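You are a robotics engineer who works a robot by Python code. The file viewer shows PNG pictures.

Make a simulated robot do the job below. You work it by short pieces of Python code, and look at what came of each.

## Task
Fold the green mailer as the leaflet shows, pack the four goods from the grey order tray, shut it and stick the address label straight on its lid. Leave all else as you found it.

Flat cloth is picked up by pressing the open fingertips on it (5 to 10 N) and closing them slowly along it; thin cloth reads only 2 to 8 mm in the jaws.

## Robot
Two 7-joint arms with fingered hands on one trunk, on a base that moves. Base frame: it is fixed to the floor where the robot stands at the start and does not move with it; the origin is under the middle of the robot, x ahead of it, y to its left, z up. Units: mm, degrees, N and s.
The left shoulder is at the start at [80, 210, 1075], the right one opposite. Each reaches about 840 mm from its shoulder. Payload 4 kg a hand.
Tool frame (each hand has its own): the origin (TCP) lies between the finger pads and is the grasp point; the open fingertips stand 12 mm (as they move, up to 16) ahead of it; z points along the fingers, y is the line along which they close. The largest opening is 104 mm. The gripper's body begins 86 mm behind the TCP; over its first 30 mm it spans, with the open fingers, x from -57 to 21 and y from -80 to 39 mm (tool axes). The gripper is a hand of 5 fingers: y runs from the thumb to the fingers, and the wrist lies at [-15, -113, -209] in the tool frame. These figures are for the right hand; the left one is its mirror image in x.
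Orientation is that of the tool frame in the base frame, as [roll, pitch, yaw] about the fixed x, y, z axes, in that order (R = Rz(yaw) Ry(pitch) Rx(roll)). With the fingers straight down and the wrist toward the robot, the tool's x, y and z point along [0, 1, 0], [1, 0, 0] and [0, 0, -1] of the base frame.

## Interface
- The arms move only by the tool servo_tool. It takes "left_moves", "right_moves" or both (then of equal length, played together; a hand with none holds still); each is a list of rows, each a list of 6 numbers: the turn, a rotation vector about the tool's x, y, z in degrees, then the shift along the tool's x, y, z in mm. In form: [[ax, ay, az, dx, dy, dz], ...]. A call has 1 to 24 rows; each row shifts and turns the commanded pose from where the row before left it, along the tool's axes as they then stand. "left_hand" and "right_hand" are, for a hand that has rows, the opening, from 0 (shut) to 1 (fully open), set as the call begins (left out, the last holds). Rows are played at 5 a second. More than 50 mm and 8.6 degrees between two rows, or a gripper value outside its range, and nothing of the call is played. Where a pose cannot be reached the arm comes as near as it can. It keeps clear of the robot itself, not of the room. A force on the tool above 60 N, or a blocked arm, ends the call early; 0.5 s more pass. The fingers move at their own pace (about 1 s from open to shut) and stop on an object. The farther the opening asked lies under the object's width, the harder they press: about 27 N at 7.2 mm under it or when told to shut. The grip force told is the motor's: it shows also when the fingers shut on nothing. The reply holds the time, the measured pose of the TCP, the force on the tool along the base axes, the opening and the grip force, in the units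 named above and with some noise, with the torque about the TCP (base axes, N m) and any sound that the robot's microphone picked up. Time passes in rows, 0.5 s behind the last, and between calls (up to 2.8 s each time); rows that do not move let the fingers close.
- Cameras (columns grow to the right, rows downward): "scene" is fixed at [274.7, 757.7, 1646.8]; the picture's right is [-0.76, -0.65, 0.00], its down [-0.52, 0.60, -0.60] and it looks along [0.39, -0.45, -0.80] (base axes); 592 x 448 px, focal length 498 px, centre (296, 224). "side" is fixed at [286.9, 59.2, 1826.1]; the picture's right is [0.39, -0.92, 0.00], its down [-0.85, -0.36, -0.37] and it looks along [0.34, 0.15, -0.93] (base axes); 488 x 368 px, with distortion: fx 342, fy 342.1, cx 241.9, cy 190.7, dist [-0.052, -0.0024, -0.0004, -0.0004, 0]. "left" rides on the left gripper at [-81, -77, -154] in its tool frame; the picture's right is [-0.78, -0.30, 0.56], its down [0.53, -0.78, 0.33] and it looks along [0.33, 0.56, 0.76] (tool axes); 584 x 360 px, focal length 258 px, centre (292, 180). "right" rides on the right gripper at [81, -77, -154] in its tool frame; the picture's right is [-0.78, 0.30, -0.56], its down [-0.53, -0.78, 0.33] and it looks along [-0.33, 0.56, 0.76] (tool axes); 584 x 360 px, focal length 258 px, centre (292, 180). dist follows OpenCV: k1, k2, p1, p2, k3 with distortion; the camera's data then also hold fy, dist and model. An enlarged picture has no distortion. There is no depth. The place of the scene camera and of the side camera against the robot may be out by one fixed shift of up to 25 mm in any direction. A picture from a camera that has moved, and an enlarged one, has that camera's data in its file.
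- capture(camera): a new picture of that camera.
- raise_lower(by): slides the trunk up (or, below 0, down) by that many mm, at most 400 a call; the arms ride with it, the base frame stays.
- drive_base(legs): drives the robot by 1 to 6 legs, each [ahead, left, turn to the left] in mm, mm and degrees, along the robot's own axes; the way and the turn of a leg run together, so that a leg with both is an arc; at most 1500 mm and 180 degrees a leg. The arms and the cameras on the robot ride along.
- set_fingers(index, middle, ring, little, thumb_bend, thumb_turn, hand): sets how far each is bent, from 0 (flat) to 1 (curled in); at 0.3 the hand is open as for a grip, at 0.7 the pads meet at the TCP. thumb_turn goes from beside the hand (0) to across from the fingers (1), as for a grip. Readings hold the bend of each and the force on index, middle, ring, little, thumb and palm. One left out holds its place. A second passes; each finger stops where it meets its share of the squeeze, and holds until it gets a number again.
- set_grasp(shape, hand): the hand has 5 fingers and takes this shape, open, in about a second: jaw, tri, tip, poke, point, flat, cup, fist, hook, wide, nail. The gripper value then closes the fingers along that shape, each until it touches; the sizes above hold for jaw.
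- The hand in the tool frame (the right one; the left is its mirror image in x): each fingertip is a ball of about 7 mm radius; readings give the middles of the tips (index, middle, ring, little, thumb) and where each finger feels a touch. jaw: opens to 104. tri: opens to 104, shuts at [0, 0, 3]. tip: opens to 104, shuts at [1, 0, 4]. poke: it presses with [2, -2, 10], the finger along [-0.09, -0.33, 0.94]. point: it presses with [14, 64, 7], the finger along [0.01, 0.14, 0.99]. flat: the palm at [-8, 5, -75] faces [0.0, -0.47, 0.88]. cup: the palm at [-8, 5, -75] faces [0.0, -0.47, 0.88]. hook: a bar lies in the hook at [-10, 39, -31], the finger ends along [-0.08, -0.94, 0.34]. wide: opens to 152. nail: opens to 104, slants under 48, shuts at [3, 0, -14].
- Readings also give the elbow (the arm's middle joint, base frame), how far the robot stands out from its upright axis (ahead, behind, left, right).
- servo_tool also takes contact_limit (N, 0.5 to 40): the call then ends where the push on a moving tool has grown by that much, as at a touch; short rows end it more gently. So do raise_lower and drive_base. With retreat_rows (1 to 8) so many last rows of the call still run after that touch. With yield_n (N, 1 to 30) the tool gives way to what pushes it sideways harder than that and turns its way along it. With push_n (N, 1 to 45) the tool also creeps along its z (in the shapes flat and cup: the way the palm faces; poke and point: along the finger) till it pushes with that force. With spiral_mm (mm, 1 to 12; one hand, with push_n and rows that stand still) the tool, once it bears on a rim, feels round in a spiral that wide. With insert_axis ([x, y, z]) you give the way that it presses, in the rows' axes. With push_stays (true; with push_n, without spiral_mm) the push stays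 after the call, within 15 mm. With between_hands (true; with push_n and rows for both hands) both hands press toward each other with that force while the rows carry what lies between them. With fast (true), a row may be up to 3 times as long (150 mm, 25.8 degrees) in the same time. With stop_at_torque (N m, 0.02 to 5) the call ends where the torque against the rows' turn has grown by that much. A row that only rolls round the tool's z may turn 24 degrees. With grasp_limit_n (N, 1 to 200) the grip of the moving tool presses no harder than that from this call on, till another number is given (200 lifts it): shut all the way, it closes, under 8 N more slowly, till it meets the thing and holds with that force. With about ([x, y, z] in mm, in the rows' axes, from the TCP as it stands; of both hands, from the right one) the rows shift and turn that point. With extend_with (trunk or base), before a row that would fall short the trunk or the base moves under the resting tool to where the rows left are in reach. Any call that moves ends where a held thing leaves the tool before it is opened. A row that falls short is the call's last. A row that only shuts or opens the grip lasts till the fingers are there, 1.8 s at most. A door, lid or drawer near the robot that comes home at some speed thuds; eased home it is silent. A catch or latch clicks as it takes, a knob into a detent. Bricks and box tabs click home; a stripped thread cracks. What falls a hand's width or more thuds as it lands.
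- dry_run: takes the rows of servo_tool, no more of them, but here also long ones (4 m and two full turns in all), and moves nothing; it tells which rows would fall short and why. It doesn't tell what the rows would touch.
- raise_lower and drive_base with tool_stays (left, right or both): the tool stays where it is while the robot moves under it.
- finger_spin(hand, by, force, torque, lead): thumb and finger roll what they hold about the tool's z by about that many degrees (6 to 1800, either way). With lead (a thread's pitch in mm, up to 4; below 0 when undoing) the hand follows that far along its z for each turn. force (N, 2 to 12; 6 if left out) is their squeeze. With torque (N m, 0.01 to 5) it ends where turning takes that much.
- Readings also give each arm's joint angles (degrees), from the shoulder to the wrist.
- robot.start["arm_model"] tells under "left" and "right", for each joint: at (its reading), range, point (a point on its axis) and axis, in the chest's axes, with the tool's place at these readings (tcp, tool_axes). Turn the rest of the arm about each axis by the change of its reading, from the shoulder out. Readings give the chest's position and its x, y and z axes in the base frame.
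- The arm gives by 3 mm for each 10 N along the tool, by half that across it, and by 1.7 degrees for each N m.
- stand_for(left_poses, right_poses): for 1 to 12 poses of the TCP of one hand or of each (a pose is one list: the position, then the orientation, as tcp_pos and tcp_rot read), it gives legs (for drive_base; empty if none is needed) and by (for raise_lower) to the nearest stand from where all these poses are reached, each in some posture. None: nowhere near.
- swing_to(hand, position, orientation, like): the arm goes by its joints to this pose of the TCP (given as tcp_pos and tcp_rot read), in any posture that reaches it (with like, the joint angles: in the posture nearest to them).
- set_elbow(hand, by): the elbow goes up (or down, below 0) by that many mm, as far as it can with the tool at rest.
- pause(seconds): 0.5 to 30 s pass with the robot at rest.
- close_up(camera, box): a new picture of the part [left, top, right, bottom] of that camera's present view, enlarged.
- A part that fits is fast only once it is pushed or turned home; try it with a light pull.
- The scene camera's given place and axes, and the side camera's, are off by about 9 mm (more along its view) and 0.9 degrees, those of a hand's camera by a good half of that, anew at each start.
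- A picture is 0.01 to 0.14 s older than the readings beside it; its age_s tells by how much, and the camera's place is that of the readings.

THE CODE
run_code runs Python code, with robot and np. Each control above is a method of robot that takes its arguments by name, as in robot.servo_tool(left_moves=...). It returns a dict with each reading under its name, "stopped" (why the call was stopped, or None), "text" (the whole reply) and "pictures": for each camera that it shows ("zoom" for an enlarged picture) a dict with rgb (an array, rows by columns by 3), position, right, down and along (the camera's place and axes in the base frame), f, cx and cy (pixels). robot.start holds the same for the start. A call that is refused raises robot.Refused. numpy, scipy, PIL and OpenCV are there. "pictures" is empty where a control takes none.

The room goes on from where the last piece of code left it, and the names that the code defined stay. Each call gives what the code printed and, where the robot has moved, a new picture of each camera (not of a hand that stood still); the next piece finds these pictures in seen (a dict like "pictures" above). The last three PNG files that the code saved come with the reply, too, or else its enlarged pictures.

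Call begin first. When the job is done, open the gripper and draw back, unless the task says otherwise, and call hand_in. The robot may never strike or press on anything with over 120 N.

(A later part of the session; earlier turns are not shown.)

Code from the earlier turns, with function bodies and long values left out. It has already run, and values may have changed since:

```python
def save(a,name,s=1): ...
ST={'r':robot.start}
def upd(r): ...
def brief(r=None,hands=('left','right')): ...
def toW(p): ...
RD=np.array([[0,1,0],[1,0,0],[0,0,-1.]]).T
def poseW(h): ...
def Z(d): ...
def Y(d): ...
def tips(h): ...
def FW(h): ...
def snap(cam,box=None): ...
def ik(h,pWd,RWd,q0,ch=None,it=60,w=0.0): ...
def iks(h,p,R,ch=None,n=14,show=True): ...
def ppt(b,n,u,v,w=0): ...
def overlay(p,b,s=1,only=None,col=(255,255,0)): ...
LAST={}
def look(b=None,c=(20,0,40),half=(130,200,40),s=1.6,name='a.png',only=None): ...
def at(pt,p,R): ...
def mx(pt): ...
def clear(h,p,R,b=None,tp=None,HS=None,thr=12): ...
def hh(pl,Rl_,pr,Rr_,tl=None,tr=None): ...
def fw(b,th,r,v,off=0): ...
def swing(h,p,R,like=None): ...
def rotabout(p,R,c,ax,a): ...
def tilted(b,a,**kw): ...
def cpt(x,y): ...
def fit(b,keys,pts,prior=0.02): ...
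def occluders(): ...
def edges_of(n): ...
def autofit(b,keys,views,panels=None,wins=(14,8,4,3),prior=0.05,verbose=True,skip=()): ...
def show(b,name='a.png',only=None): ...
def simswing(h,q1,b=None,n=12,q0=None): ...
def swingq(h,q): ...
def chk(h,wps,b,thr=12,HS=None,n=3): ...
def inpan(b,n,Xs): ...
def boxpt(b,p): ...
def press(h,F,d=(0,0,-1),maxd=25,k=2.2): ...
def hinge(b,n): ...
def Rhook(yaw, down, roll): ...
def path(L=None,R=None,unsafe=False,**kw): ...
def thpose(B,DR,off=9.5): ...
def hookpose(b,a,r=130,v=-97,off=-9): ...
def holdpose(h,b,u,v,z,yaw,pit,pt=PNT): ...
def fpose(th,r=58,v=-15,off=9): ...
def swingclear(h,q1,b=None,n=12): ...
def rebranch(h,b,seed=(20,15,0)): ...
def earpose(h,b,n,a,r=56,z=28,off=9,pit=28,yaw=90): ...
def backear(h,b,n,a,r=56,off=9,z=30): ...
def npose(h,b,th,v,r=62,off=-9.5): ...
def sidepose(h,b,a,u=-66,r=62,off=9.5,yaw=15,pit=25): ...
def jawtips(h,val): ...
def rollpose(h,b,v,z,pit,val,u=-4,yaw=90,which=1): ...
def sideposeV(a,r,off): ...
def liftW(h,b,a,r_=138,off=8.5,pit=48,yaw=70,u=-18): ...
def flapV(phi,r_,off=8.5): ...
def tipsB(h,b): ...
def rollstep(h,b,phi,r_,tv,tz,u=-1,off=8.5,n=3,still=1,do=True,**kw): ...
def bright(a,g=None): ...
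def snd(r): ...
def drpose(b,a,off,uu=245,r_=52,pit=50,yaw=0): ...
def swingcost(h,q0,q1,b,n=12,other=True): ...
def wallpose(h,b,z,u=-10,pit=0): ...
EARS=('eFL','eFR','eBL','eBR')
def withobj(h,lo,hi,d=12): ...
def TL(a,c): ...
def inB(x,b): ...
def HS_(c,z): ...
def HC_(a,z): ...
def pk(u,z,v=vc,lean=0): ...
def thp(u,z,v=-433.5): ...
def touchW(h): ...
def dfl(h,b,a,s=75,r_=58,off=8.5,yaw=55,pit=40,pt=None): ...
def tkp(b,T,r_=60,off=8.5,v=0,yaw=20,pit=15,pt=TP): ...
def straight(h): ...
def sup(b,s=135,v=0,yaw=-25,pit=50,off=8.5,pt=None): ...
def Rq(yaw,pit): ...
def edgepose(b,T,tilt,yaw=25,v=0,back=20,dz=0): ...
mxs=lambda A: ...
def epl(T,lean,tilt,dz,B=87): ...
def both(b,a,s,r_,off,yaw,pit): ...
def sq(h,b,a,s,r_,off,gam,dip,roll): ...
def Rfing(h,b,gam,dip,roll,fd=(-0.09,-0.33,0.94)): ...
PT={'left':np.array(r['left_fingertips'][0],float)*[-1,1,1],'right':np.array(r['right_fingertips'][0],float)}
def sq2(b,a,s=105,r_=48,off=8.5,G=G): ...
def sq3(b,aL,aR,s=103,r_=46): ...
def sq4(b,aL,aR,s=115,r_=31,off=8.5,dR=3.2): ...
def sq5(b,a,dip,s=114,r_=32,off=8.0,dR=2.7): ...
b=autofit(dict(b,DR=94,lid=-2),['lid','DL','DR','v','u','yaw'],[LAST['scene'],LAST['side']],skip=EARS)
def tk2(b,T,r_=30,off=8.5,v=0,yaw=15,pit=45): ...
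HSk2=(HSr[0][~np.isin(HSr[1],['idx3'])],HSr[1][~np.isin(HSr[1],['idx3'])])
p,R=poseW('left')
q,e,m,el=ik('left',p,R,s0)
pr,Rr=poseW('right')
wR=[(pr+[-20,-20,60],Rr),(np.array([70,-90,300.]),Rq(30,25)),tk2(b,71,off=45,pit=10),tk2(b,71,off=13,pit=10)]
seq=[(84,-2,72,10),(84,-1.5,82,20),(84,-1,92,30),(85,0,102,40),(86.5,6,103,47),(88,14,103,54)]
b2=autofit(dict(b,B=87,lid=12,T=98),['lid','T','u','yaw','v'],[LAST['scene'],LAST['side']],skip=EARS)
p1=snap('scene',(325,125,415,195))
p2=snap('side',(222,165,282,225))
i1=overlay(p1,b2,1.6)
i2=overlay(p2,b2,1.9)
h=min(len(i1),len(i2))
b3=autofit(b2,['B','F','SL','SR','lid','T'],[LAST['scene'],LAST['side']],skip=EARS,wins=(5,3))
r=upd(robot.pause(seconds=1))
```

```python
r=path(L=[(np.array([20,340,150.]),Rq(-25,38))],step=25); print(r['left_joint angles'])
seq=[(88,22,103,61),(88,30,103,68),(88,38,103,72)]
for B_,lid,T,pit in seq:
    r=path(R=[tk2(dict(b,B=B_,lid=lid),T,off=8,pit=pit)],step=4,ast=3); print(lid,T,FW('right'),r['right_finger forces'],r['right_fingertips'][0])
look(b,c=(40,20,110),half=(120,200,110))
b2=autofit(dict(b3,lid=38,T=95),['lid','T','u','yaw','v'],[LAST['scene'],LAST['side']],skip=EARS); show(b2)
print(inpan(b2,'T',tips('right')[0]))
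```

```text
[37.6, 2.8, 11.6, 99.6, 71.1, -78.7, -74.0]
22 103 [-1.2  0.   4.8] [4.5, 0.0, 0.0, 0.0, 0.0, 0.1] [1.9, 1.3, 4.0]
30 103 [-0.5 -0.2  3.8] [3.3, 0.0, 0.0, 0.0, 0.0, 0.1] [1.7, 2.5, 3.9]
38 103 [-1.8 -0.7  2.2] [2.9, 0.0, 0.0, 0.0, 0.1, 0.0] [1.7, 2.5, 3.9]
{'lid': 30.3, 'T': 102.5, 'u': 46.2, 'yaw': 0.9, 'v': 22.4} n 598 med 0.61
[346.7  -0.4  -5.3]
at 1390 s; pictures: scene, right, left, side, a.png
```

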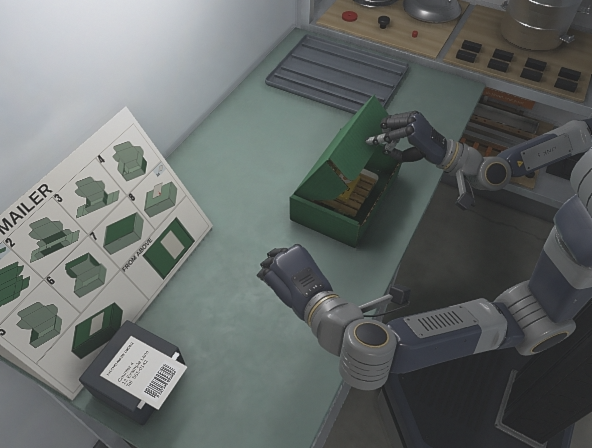

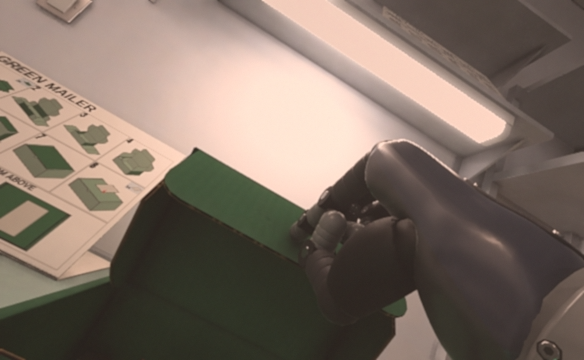

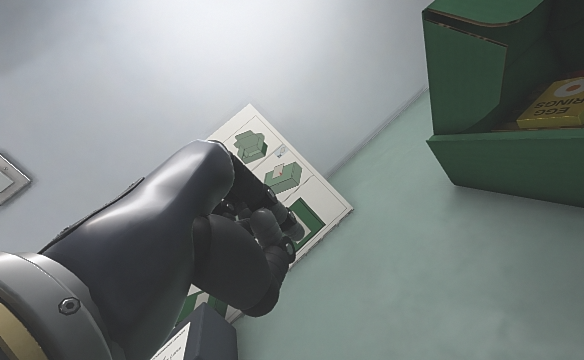

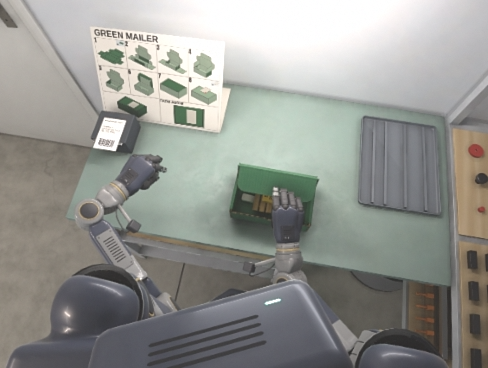

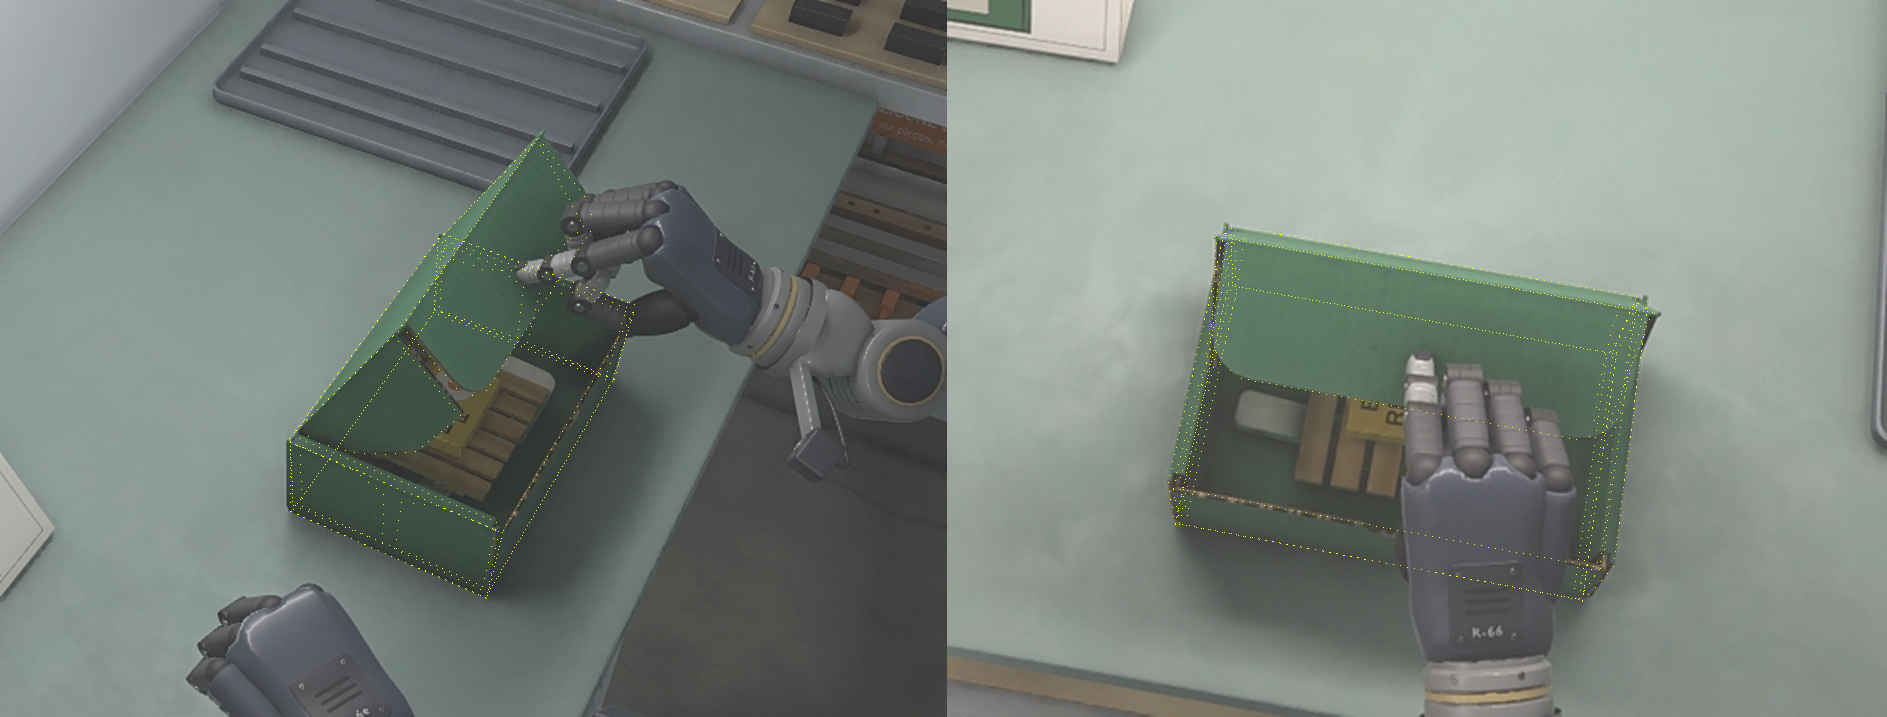

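```python
b=dict(b2); TPl=PT['left']
def lidp(b,s,v=10,off=8.5,yaw=-55,pit=5): return at(mx(TPl),ppt(b,'lid',152+s,v,-off),Z(b['yaw']+yaw)@Y(-pit)@RD)
L1=lidp(b,128,off=45); L2=lidp(b,128,off=10)
wL=[(np.array([70,230,260.]),Rq(-45,15)),(L1[0]+[0,20,25],L1[1]),L1,L2]
print(L2[0],hh(*L2,*poseW('right')))
if chk('left',wL,b,thr=22,n=8):
    r=path(L=wL,step=18); brief(r)
look(b,c=(40,20,110),half=(120,200,110))
b2=autofit(dict(b),['lid','T','u','yaw','v'],[LAST['scene'],LAST['side']],skip=EARS); show(b2)
print(inpan(b2,'T',tips('right')[0]),inpan(b2,'lid',tips('left')[0]))
```

```text
[ 74.3  35.2 198.1] (np.float64(43.7), 'idx3', 'idx3')
left every row is in reach | {'lid': (-0.0, 'idx3', [74.0, 35.0, 198.0]), 'T': (4.3, 'th2', [74.0, 35.0, 198.0])}
L W [ 74.8  37.2 199.6] rot [174.8   0.   46.9] F [-0.  -0.2 -0.8] w 0.0 ff [0.0, 0.0, 0.0, 0.0, 0.1, 0.1] j [2, 35, -20, 94, 34, -89, -25]
R W [ 12.4  17.2 178.5] rot [108.1  -0.2 116.9] F [-1.9  0.4  2.3] w 0.0 ff [2.3, 0.0, 0.0, 0.0, 0.0, 0.0] j [-69, -18, 19, 95, -127, -46, 131]
{'lid': 30.0, 'T': 102.3, 'u': 46.0, 'yaw': 0.8, 'v': 22.5} n 406 med 0.62
[348.4  -2.   -3.6] [281.7  12.3  -9.4]
at 1395 s; pictures: scene, left, side, a.png
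```

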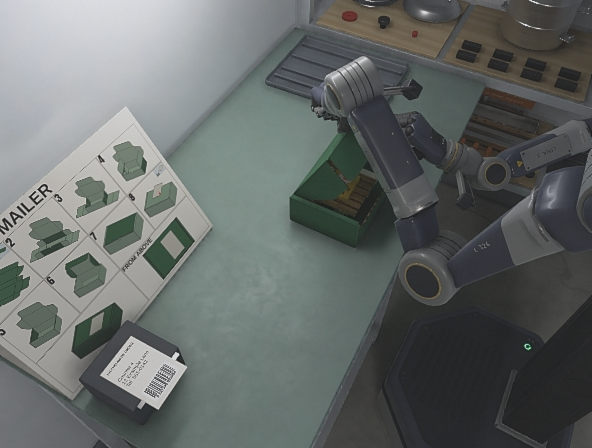

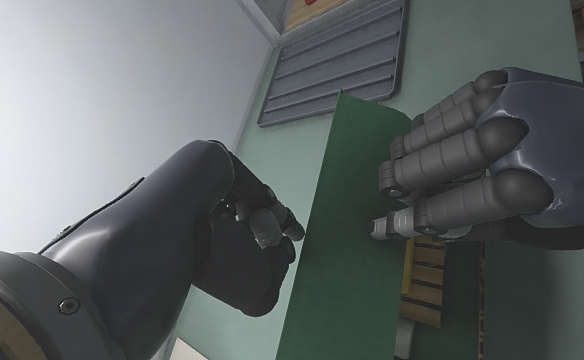

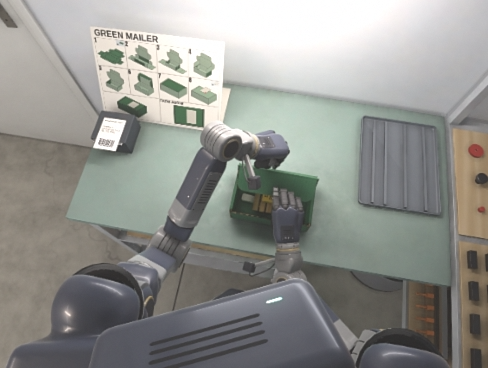

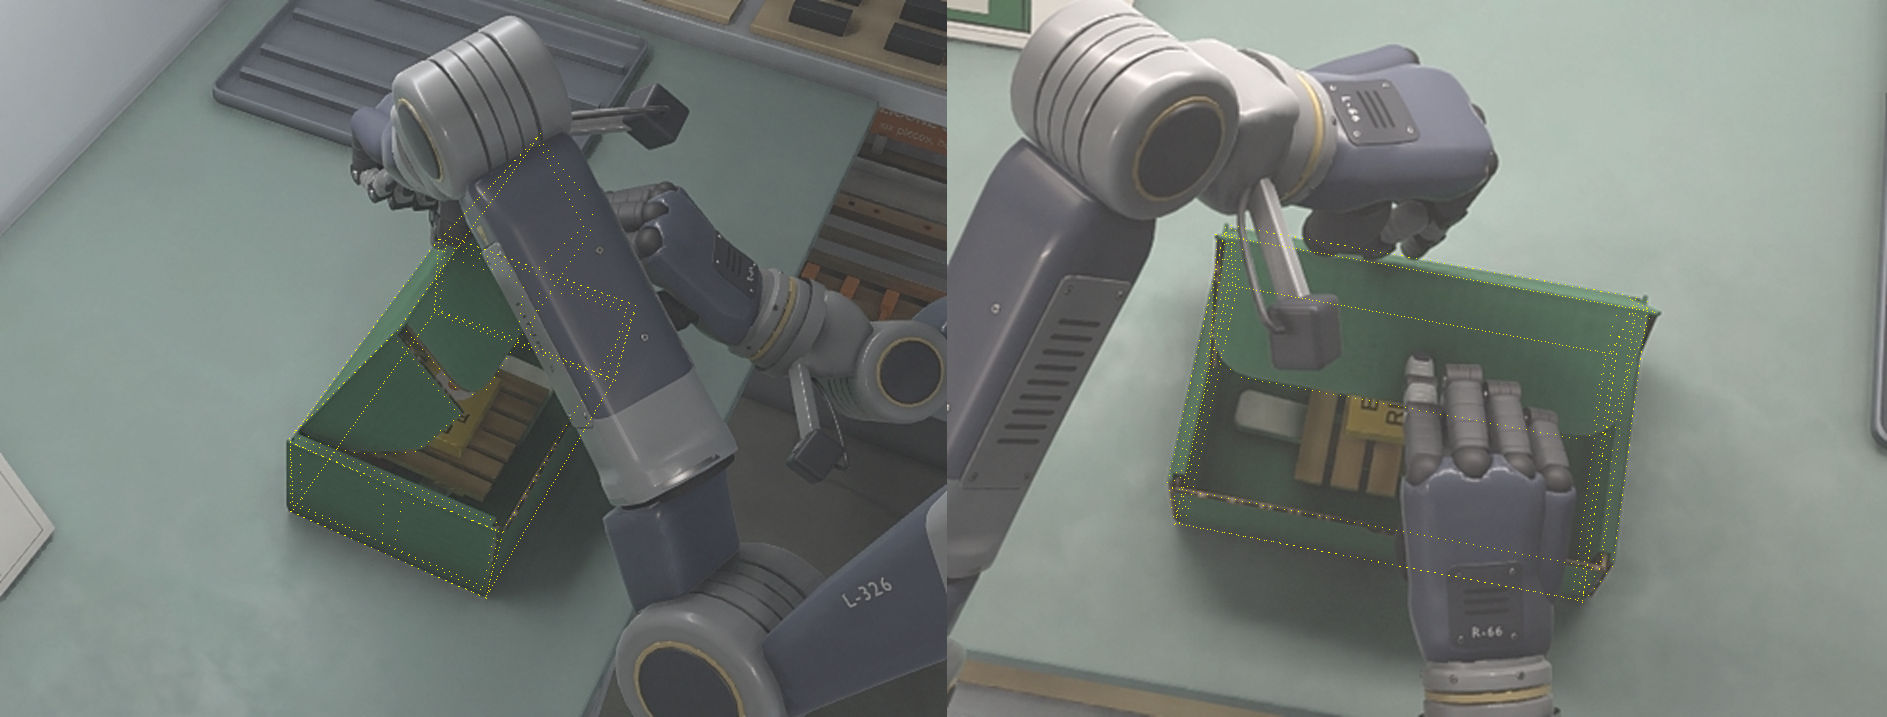

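```python
r=path(L=[lidp(b,128,off=7.5)],step=3)
pr,Rr=poseW('right')
r=path(R=[(pr+[-14,0,18],Rr),(pr+[-25,0,45],Rr),(pr+[-75,-60,50],Rq(22,62)),(np.array([-70,-170,180.]),Rq(30,50))],step=12); brief(r)
for lid,s in [(37,121),(44,114),(50,109),(56,105)]:
    r=path(L=[lidp(dict(b,B=88,lid=lid),s)],step=4); print(lid,FW('left'),r['left_finger forces'])
look(b,c=(30,20,90),half=(130,200,100))
b2=autofit(dict(b,lid=55,T=72),['lid','T','u','yaw','v'],[LAST['scene'],LAST['side']],skip=EARS); show(b2)
print(inpan(b2,'lid',tips('left')[0]))
```

```text
extra {'right hand out of reach, approached as far as the arm can': 'row 23 (row 23: joint 2, 7 at its end (1 is at the shoulder); short by 5.0 mm and 1.0 degrees)'}
L W [ 70.5  34.3 196.6] rot [174.9  -0.1  46.5] F [ 1.3 -0.3 -0.1] w 0.0 ff [1.0, 0.1, 0.0, 0.1, 0.0, 0.0] j [2, 34, -20, 95, 34, -88, -25]
R W [ -66.8 -153.1  185.6] rot [128.9   0.2 129.7] F [-0.8  0.4 -0.1] w 0.0 ff [0.0, 0.0, 0.0, 0.0, 0.0, 0.1] j [-64, -66, 32, 120, -138, -27, 172]
37 [1.1 0.2 1.5] [1.7, 0.0, 0.0, 0.0, 0.0, 0.0]
44 [0.4 0.  2. ] [1.7, 0.0, 0.0, 0.1, 0.0, 0.1]
50 [1.5 0.1 1.5] [1.8, 0.1, 0.0, 0.0, 0.0, 0.1]
56 [ 0.8 -0.5  1.3] [1.9, 0.1, 0.0, 0.0, 0.0, 0.0]
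{'lid': 52.3, 'T': 79.3, 'u': 38.1, 'yaw': 1.9, 'v': 25.3} n 445 med 0.89
[251.8   7.1  -5.6]
at 1407 s; pictures: scene, right, left, side, a.png
```

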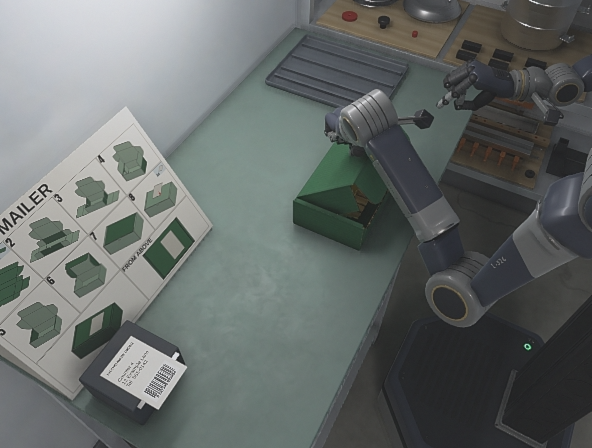

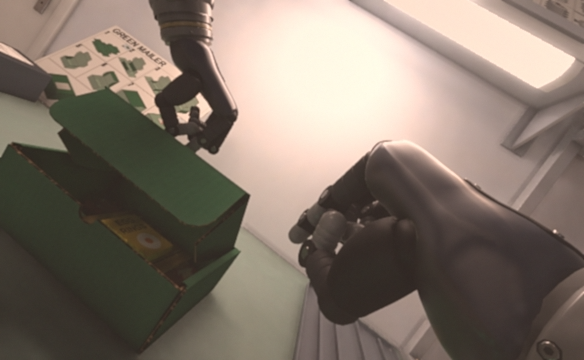

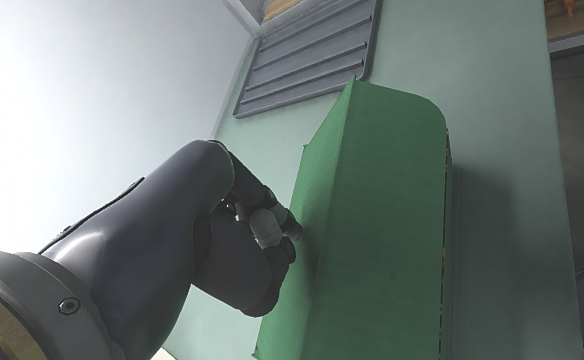

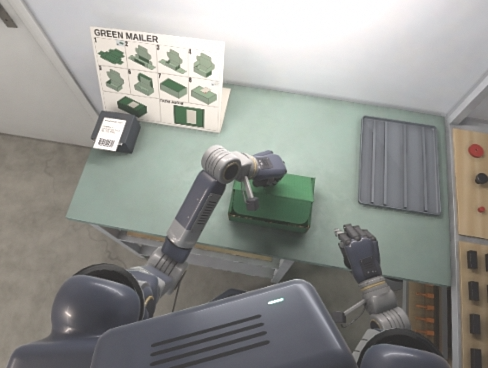

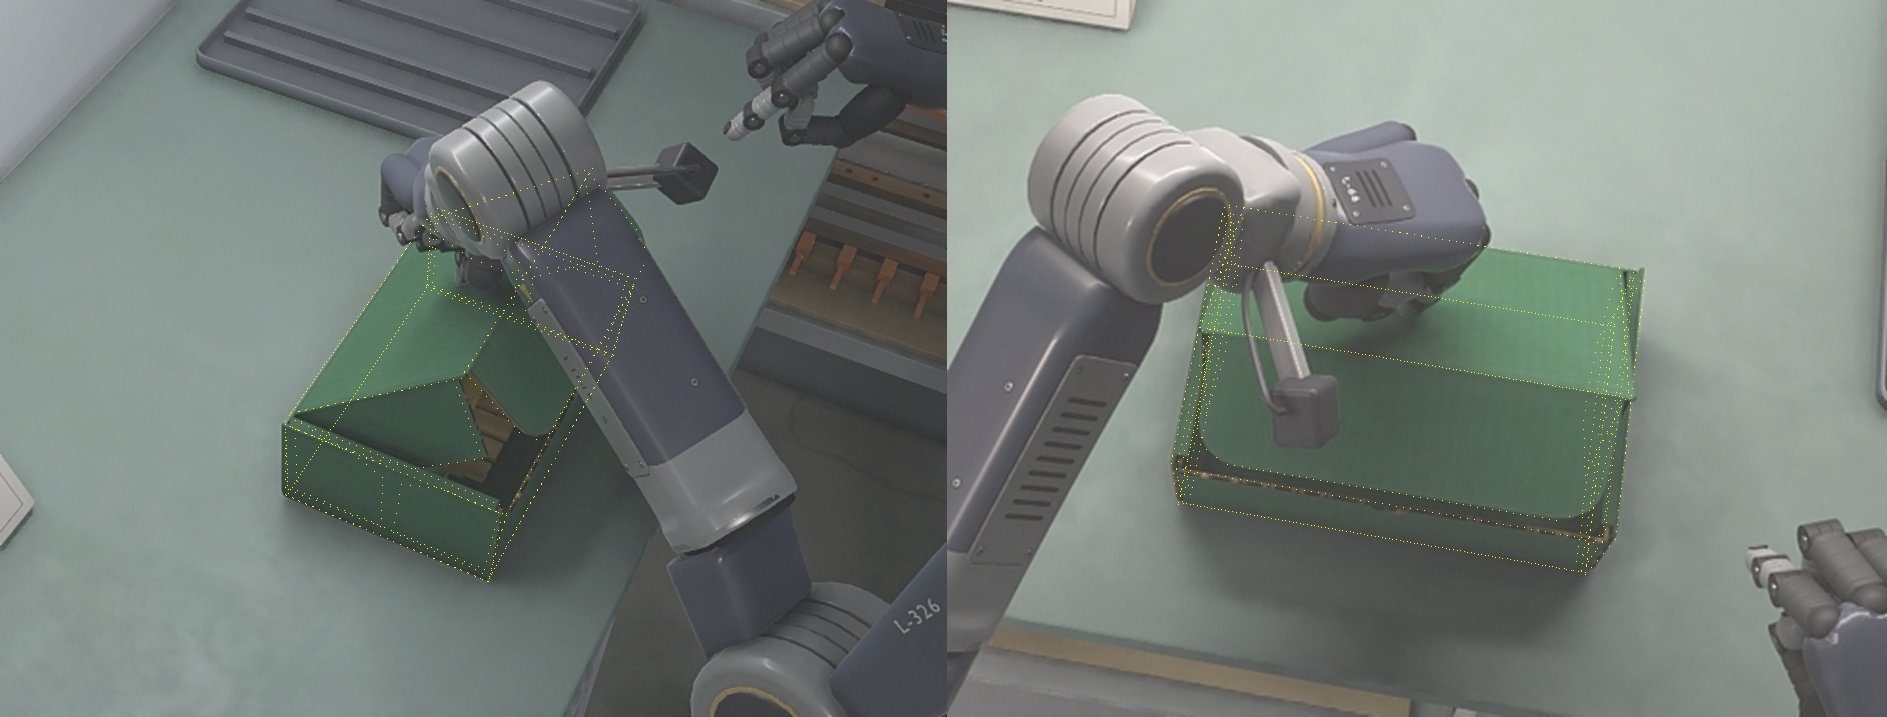

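```python
b=dict(b2)
for lid,s in [(58,100),(64,100),(70,100)]:
    r=path(L=[lidp(dict(b,B=88,lid=lid),s,off=6.5)],step=4); print(lid,FW('left'),r['left_finger forces'])
look(b,c=(30,20,80),half=(130,200,90))
b2=autofit(dict(b,lid=69,T=79),['lid','T','u','yaw','v'],[LAST['scene'],LAST['side']],skip=EARS); show(b2)
print(inpan(b2,'lid',tips('left')[0]))
q0=np.array(ST['r']['right_joint angles']); print(q0,toW(ST['r']['right_elbow']))
tg=(np.array([20,-230,200.]),Rq(15,45))
for q,m,el,k in iks('right',*tg,n=30,show=False): print(q.round(),round(m),el.round(),swingcost('right',q0,q,b2))
```

```text
58 [ 1.9 -1.   1.1] [2.5, 0.0, 0.0, 0.0, 0.0, 0.0]
64 [1.1 0.6 0.9] [1.9, 0.0, 0.0, 0.1, 0.1, 0.1]
70 [1.3 1.3 1.9] [2.2, 0.1, 0.0, 0.0, 0.1, 0.0]
{'lid': 69.6, 'T': 78.7, 'u': 34.6, 'yaw': 1.6, 'v': 26.8} n 406 med 0.95
[247.8   6.   -6.7]
[ -63.8  -66.1   31.7  119.9 -138.5  -26.8  172.3] [-487.6 -436.8  353.9]
[  25.  -13.    9.  117. -110.   53.  115.] 30 [-437. -148.  175.] (99, np.float64(80.44993503578884), np.float64(77.19306754129434))
[ -18.  -19.   42.  117. -106.   40.  120.] 30 [-470. -210.  184.] (99, np.float64(47.15337072330053), np.float64(39.2321675926637))
[-18. -20.  42. 117.  74. -40. -60.] 30 [-470. -212.  185.] (99, np.float64(156.5442520155626), np.float64(105.74725060366882))
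[ 21. -14.  12. 117.  70. -52. -65.] 30 [-439. -152.  175.] (27.3, np.float64(204.91910869003553), np.float64(150.21992606240838))
[ 46. -13.  -9. 117.  68. -57. -67.] 30 [-421. -126.  175.] (8.1, np.float64(220.4667382441943), np.float64(169.3417434258442))
[-50. -38.  56. 117.  79. -17. -48.] 28 [-494. -328.  234.] (99, np.float64(96.64418171001518), np.float64(66.28039092147577))
[-64.  33. 125. 117.  54. -84. -83.] 22 [-297.  -25.  217.] (67.7, np.float64(231.87991580105307), np.float64(53.82697701450121))
[-62. -51.  56. 117.  36.  -2.   4.] 15 [-483. -394.  282.] (99, np.float64(64.02982623454216), np.float64(44.8729457587408))
[-64. -53.  55. 117. -30.  -2.  72.] 13 [-479. -404.  291.] (99, np.float64(32.429541988269186), np.float64(17.124392473443436))
[  97.   75. -133.  117.  -77.  -28.  137.] 10 [-406. -478.  395.] (np.float64(36.9), np.float64(377.2901693967699), np.float64(5.361096435706543))
at 1410 s; pictures: scene, left, side, a.png
```

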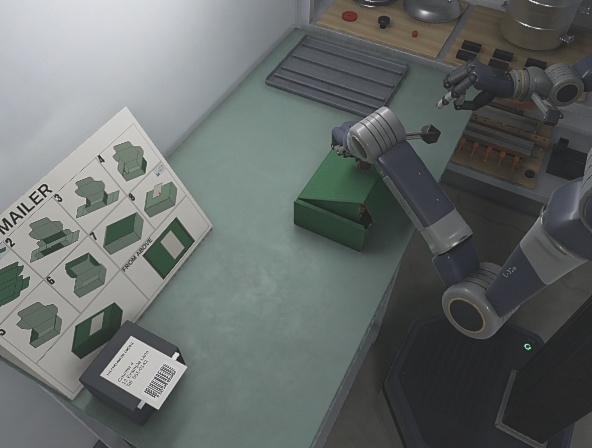

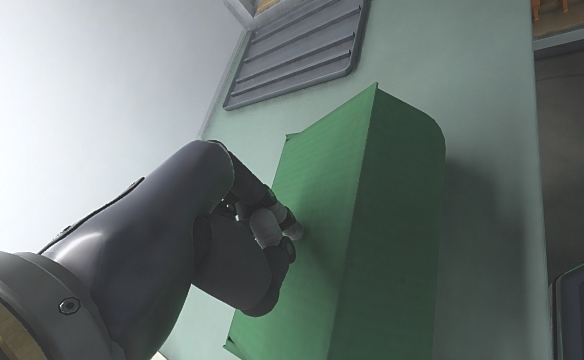

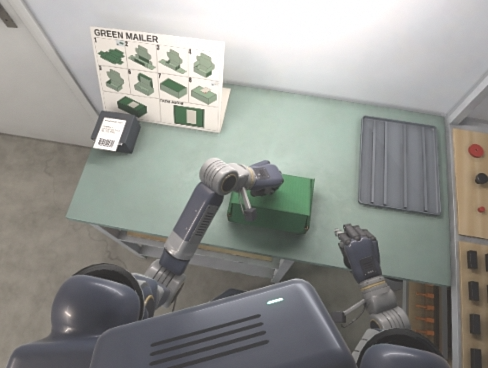

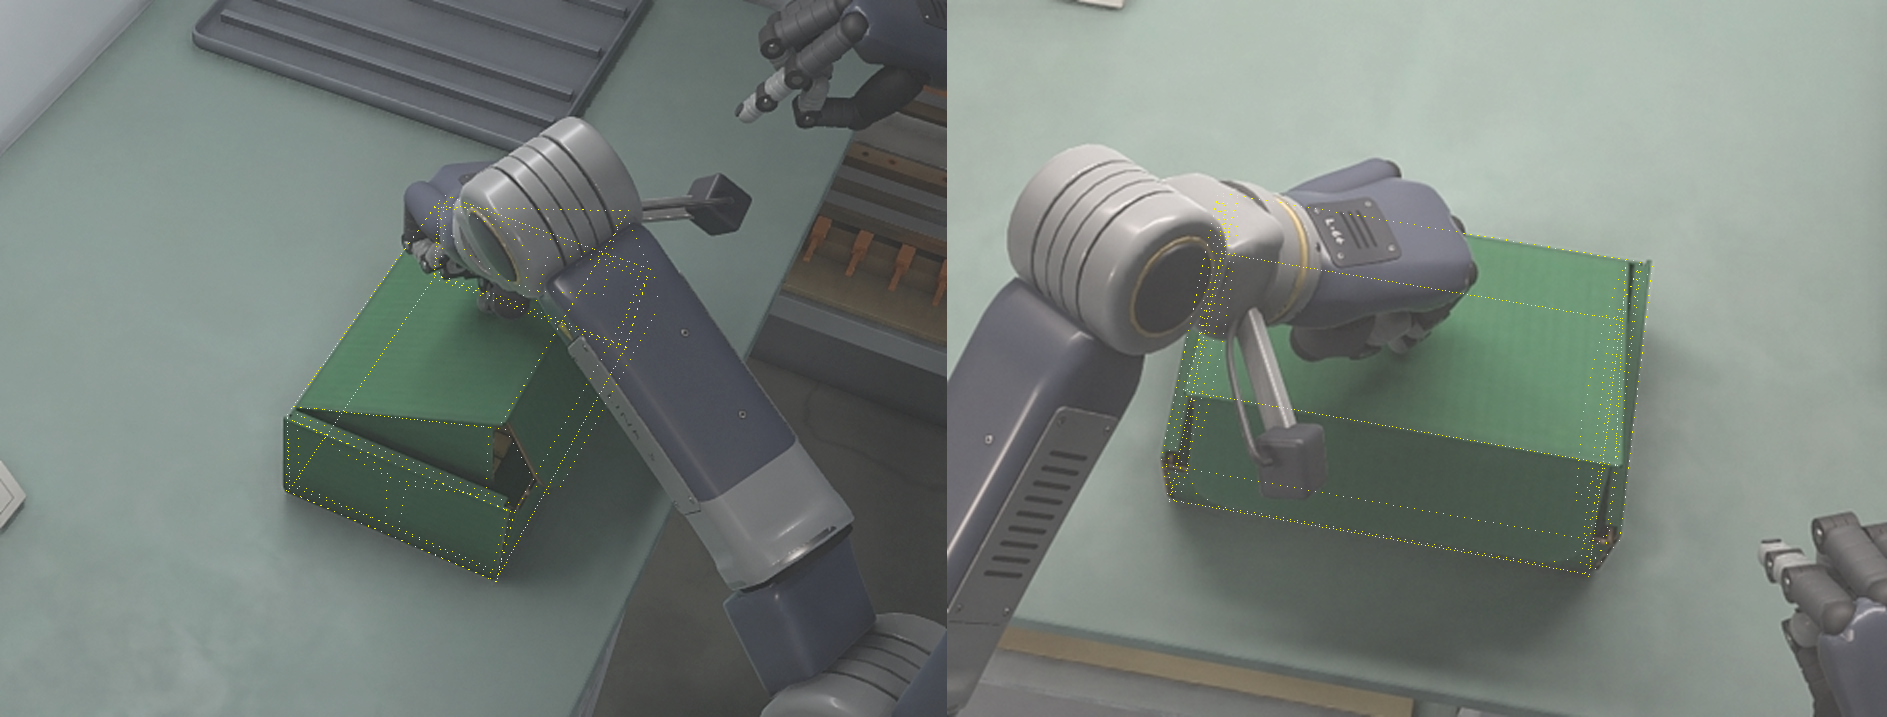

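```python
b=dict(b2)
q1,e,m,el=ik('right',*tg,[-62,-51,56,117,36,-2,4]); print(q1,e,el)
swing('right',*tg,q1)
q0=np.array(ST['r']['right_joint angles'])
q2,e,m,el=ik('right',*tg,[-10,-18,36,117,73,-42,-60]); print(q2,e,el,swingcost('right',q0,q2,b))
if swingcost('right',q0,q2,b)[0]>40: swing('right',*tg,q2)
brief(ST['r'])
```

```text
[-62.4 -51.1  55.6 117.5  36.1  -2.3   4.1] 2.3141053480038327e-06 [-482.6 -394.4  282.4]
R W [  21.  -231.5  199.6] rot [135.1   0.1 115.9] F [ 0.3  0.  -0.4] w 0.0 ff [0.0, 0.1, 0.0, 0.0, 0.1, 0.0] j [-62, -52, 55, 118, 26, -2, 14]
elbow [-484.8 -397.5  286.2]
[-10.  -17.9  36.7 117.9  73.4 -43.1 -60.8] 1.1884102270502847e-05 [-463.1 -195.7  180.1] (99, np.float64(63.75232639360758), np.float64(55.6590695573081))
R W [  20.2 -229.5  199.8] rot [135.2   0.  115.6] F [-0.2  0.5 -0.2] w 0.0 ff [0.1, 0.1, 0.0, 0.1, 0.1, 0.0] j [-10, -18, 37, 118, 73, -43, -60]
elbow [-466.  -195.1  181.1]
L W [ 26.8  35.6 124.6] rot [175.    0.2  47.6] F [ 0.5 -0.6  1.9] w 0.0 ff [1.5, 0.1, 0.1, 0.0, 0.0, 0.0] j [4, 18, -22, 100, 29, -80, -29]
R W [  20.2 -229.5  199.8] rot [135.2   0.  115.6] F [-0.2  0.5 -0.2] w 0.0 ff [0.1, 0.1, 0.0, 0.1, 0.1, 0.0] j [-10, -18, 37, 118, 73, -43, -60]
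at 1417 s; pictures: scene, right, side
```

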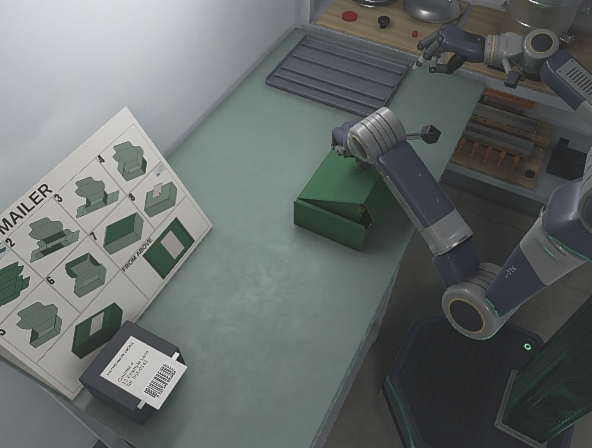

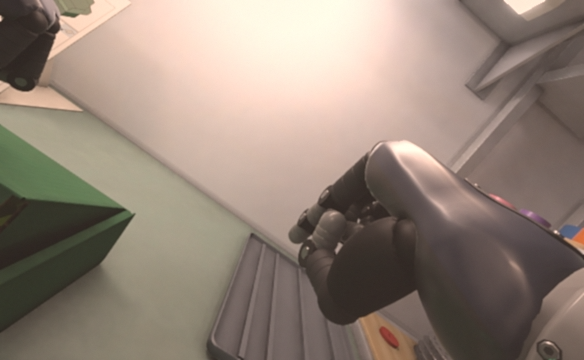

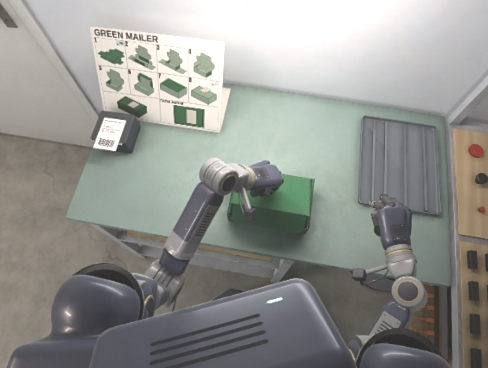

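```python
pl,Rl=poseW('left')
r=path(L=[(pl+[8,0,25],Rl),(pl+[25,0,50],Rl),(pl+[60,20,70],Rl)],step=6); r=upd(robot.pause(seconds=1)); brief(r,['left'])
r=path(R=[(np.array([-70,-130,130.]),Rq(40,42))],step=20); brief(r,['right'])
look(b,c=(30,20,80),half=(130,200,90))
b2=autofit(dict(b,lid=52,T=79),['lid','T','u','yaw','v'],[LAST['scene'],LAST['side']],skip=EARS); show(b2)
```

```text
L W [ 85.6  56.9 194.9] rot [175.    0.2  47.6] F [ 0.4  0.2 -0.5] w 0.0 ff [0.1, 0.0, 0.0, 0.1, 0.0, 0.0] j [4, 35, -19, 93, 35, -89, -27]
R W [ -71.2 -130.5  130.4] rot [137.5   0.2 140.7] F [-0.4 -1.1 -0.5] w 0.0 ff [0.0, 0.0, 0.0, 0.0, 0.0, 0.0] j [-11, -32, 29, 113, 95, -55, -89]
{'lid': 54.8, 'T': 79.4, 'u': 35.2, 'yaw': 1.7, 'v': 27.0} n 478 med 0.87
at 1424 s; pictures: scene, right, left, side, a.png
```

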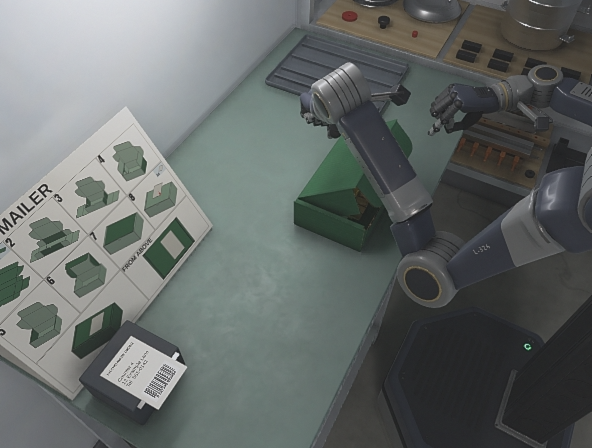

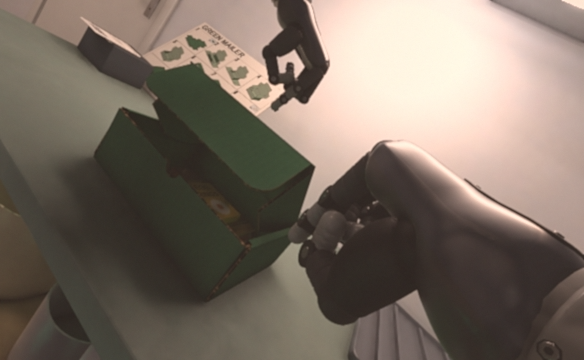

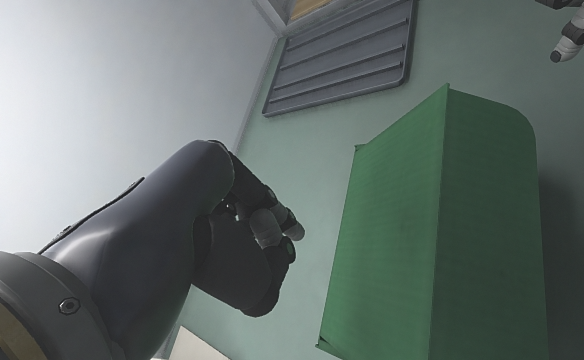

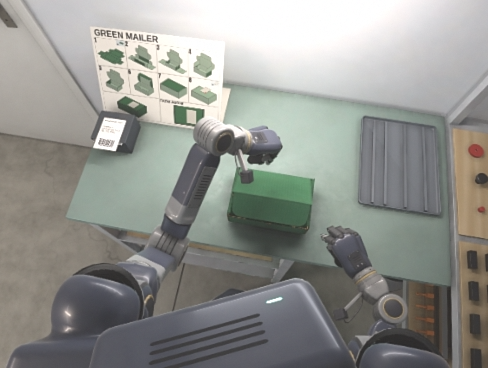

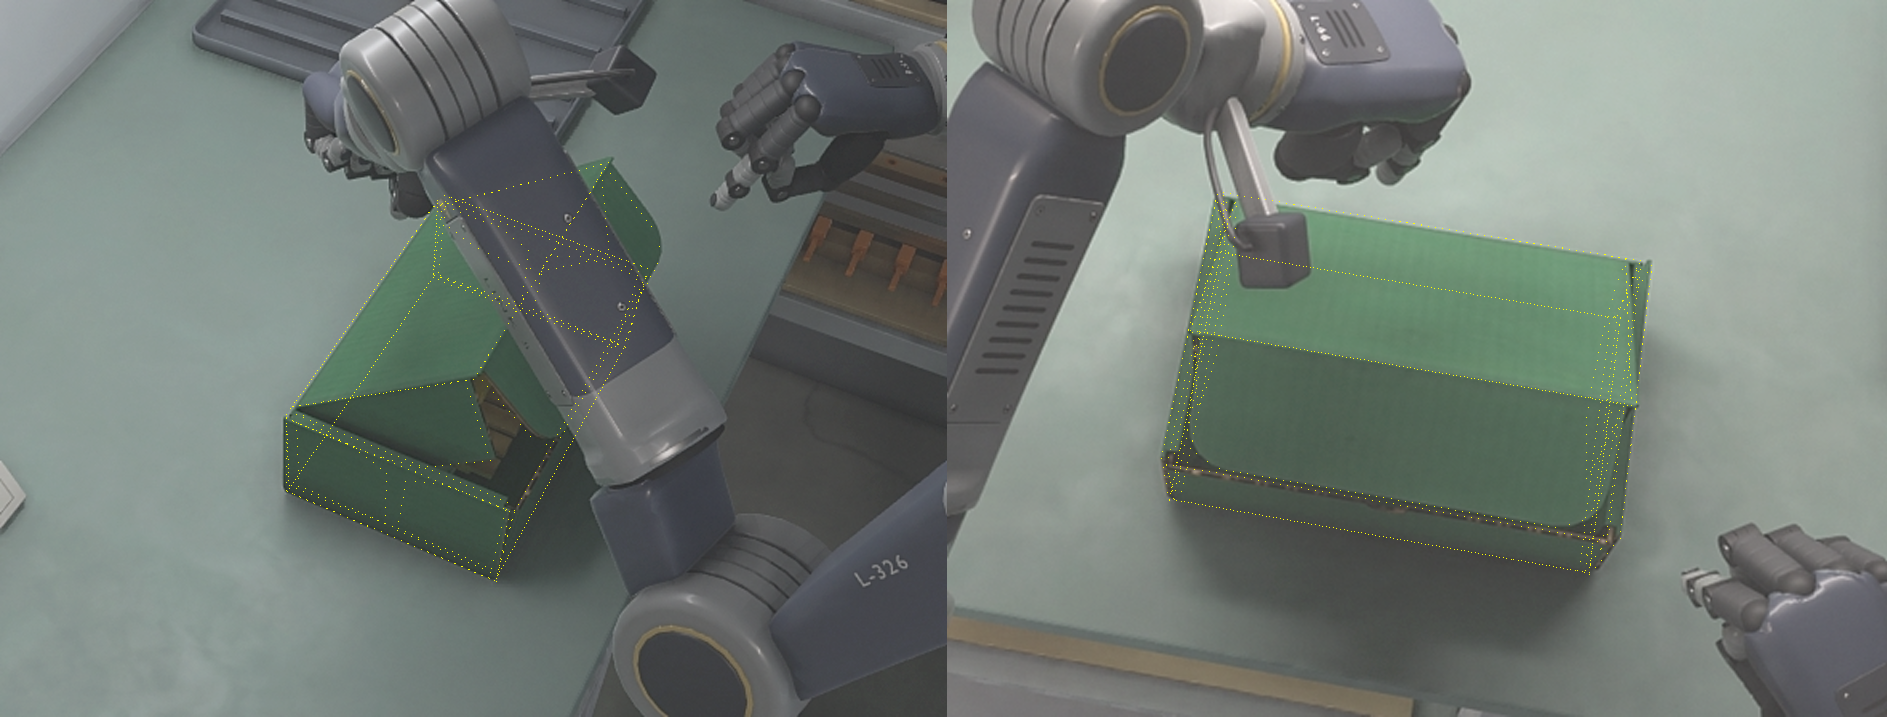

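```python
b=dict(b2); b=autofit(b,['lid','T','B','F'],[LAST['scene'],LAST['side']],skip=EARS,wins=(4,3)); print(b)
LP=dict(v=3,yaw=-62,pit=8)
wL=[lidp(b,50,off=40,**LP),lidp(b,50,off=9,**LP)]
wR=[tk2(b,79,r_=44,off=50,yaw=25,pit=45),tk2(b,79,r_=44,off=13,yaw=25,pit=45)]
for lid,T in [(56,104),(68,104)]:
    bb=dict(b,lid=lid,T=T); w=tk2(bb,T,r_=44,yaw=25,pit=45); print(w[0].round(),clear('right',*w,bb,HS=HSk2,thr=20),hh(*lidp(bb,50,**LP),*w),inB(ppt(bb,'T',370,0,-1.4),b).round(1),inB(ppt(bb,'F',-152,0,1.4),b).round(1))
o1=chk('left',wL,b,thr=15,n=8); o2=chk('right',wR,b,thr=20,n=8)
if o1 and o2:
    r=path(L=wL,step=12); r=path(R=wR,step=14); brief(r)
look(b,c=(30,20,80),half=(130,200,90))
```

```text
{'lid': 53.0, 'T': 80.2, 'B': 89.0, 'F': 88.4} n 460 med 0.45
{'u': 35.2, 'v': 27.0, 'yaw': 1.7, 'z': 1.4, 'F': 88.4, 'pitch': 0, 'B': 89.0, 'lid': 53.0, 'roll': 0, 'DR': 97.4, 'eBR': 90, 'DL': 94.2, 'eBL': 90, 'eFR': 90, 'eFL': 90, 'SL': 89.6, 'IL': 90.0, 'PL': 90.0, 'SR': 87.1, 'PR': 90, 'IR': 90, 'T': 80.2}
[-34.  23. 126.] {'lid': (12.0, 'rng1'), 'T': (11.4, 'idx2')} (np.float64(54.8), 'cam', 'idx1') [-70.3   0.   97.4] [-77.7  -0.   76.4]
[-40.  22.  94.] {'lid': (3.0, 'rng1'), 'T': (2.9, 'rng1')} (np.float64(70.8), 'cam', 'idx1') [-71.2  -0.   66.3] [-77.7  -0.   76.4]
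left every row is in reach | {'lid': (0.2, 'idx3', [80.0, 34.0, 118.0])}
right every row is in reach | {'T': (4.9, 'idx3', [-47.0, 22.0, 151.0])}
L W [ 81.6  33.6 118.5] rot [172.1   0.   40.7] F [-0.5  0.4 -0.4] w 0.0 ff [0.1, 0.0, 0.0, 0.0, 0.0, 0.0] j [4, 27, -20, 85, 39, -77, -41]
R W [-46.2  22.8 150.6] rot [135.1   0.  127.6] F [-0.2 -0.7 -0.4] w 0.0 ff [0.1, 0.0, 0.0, 0.0, 0.1, 0.0] j [7, -33, -26, 116, 53, -11, -68]
at 1430 s; pictures: scene, right, left, side, a.png
```

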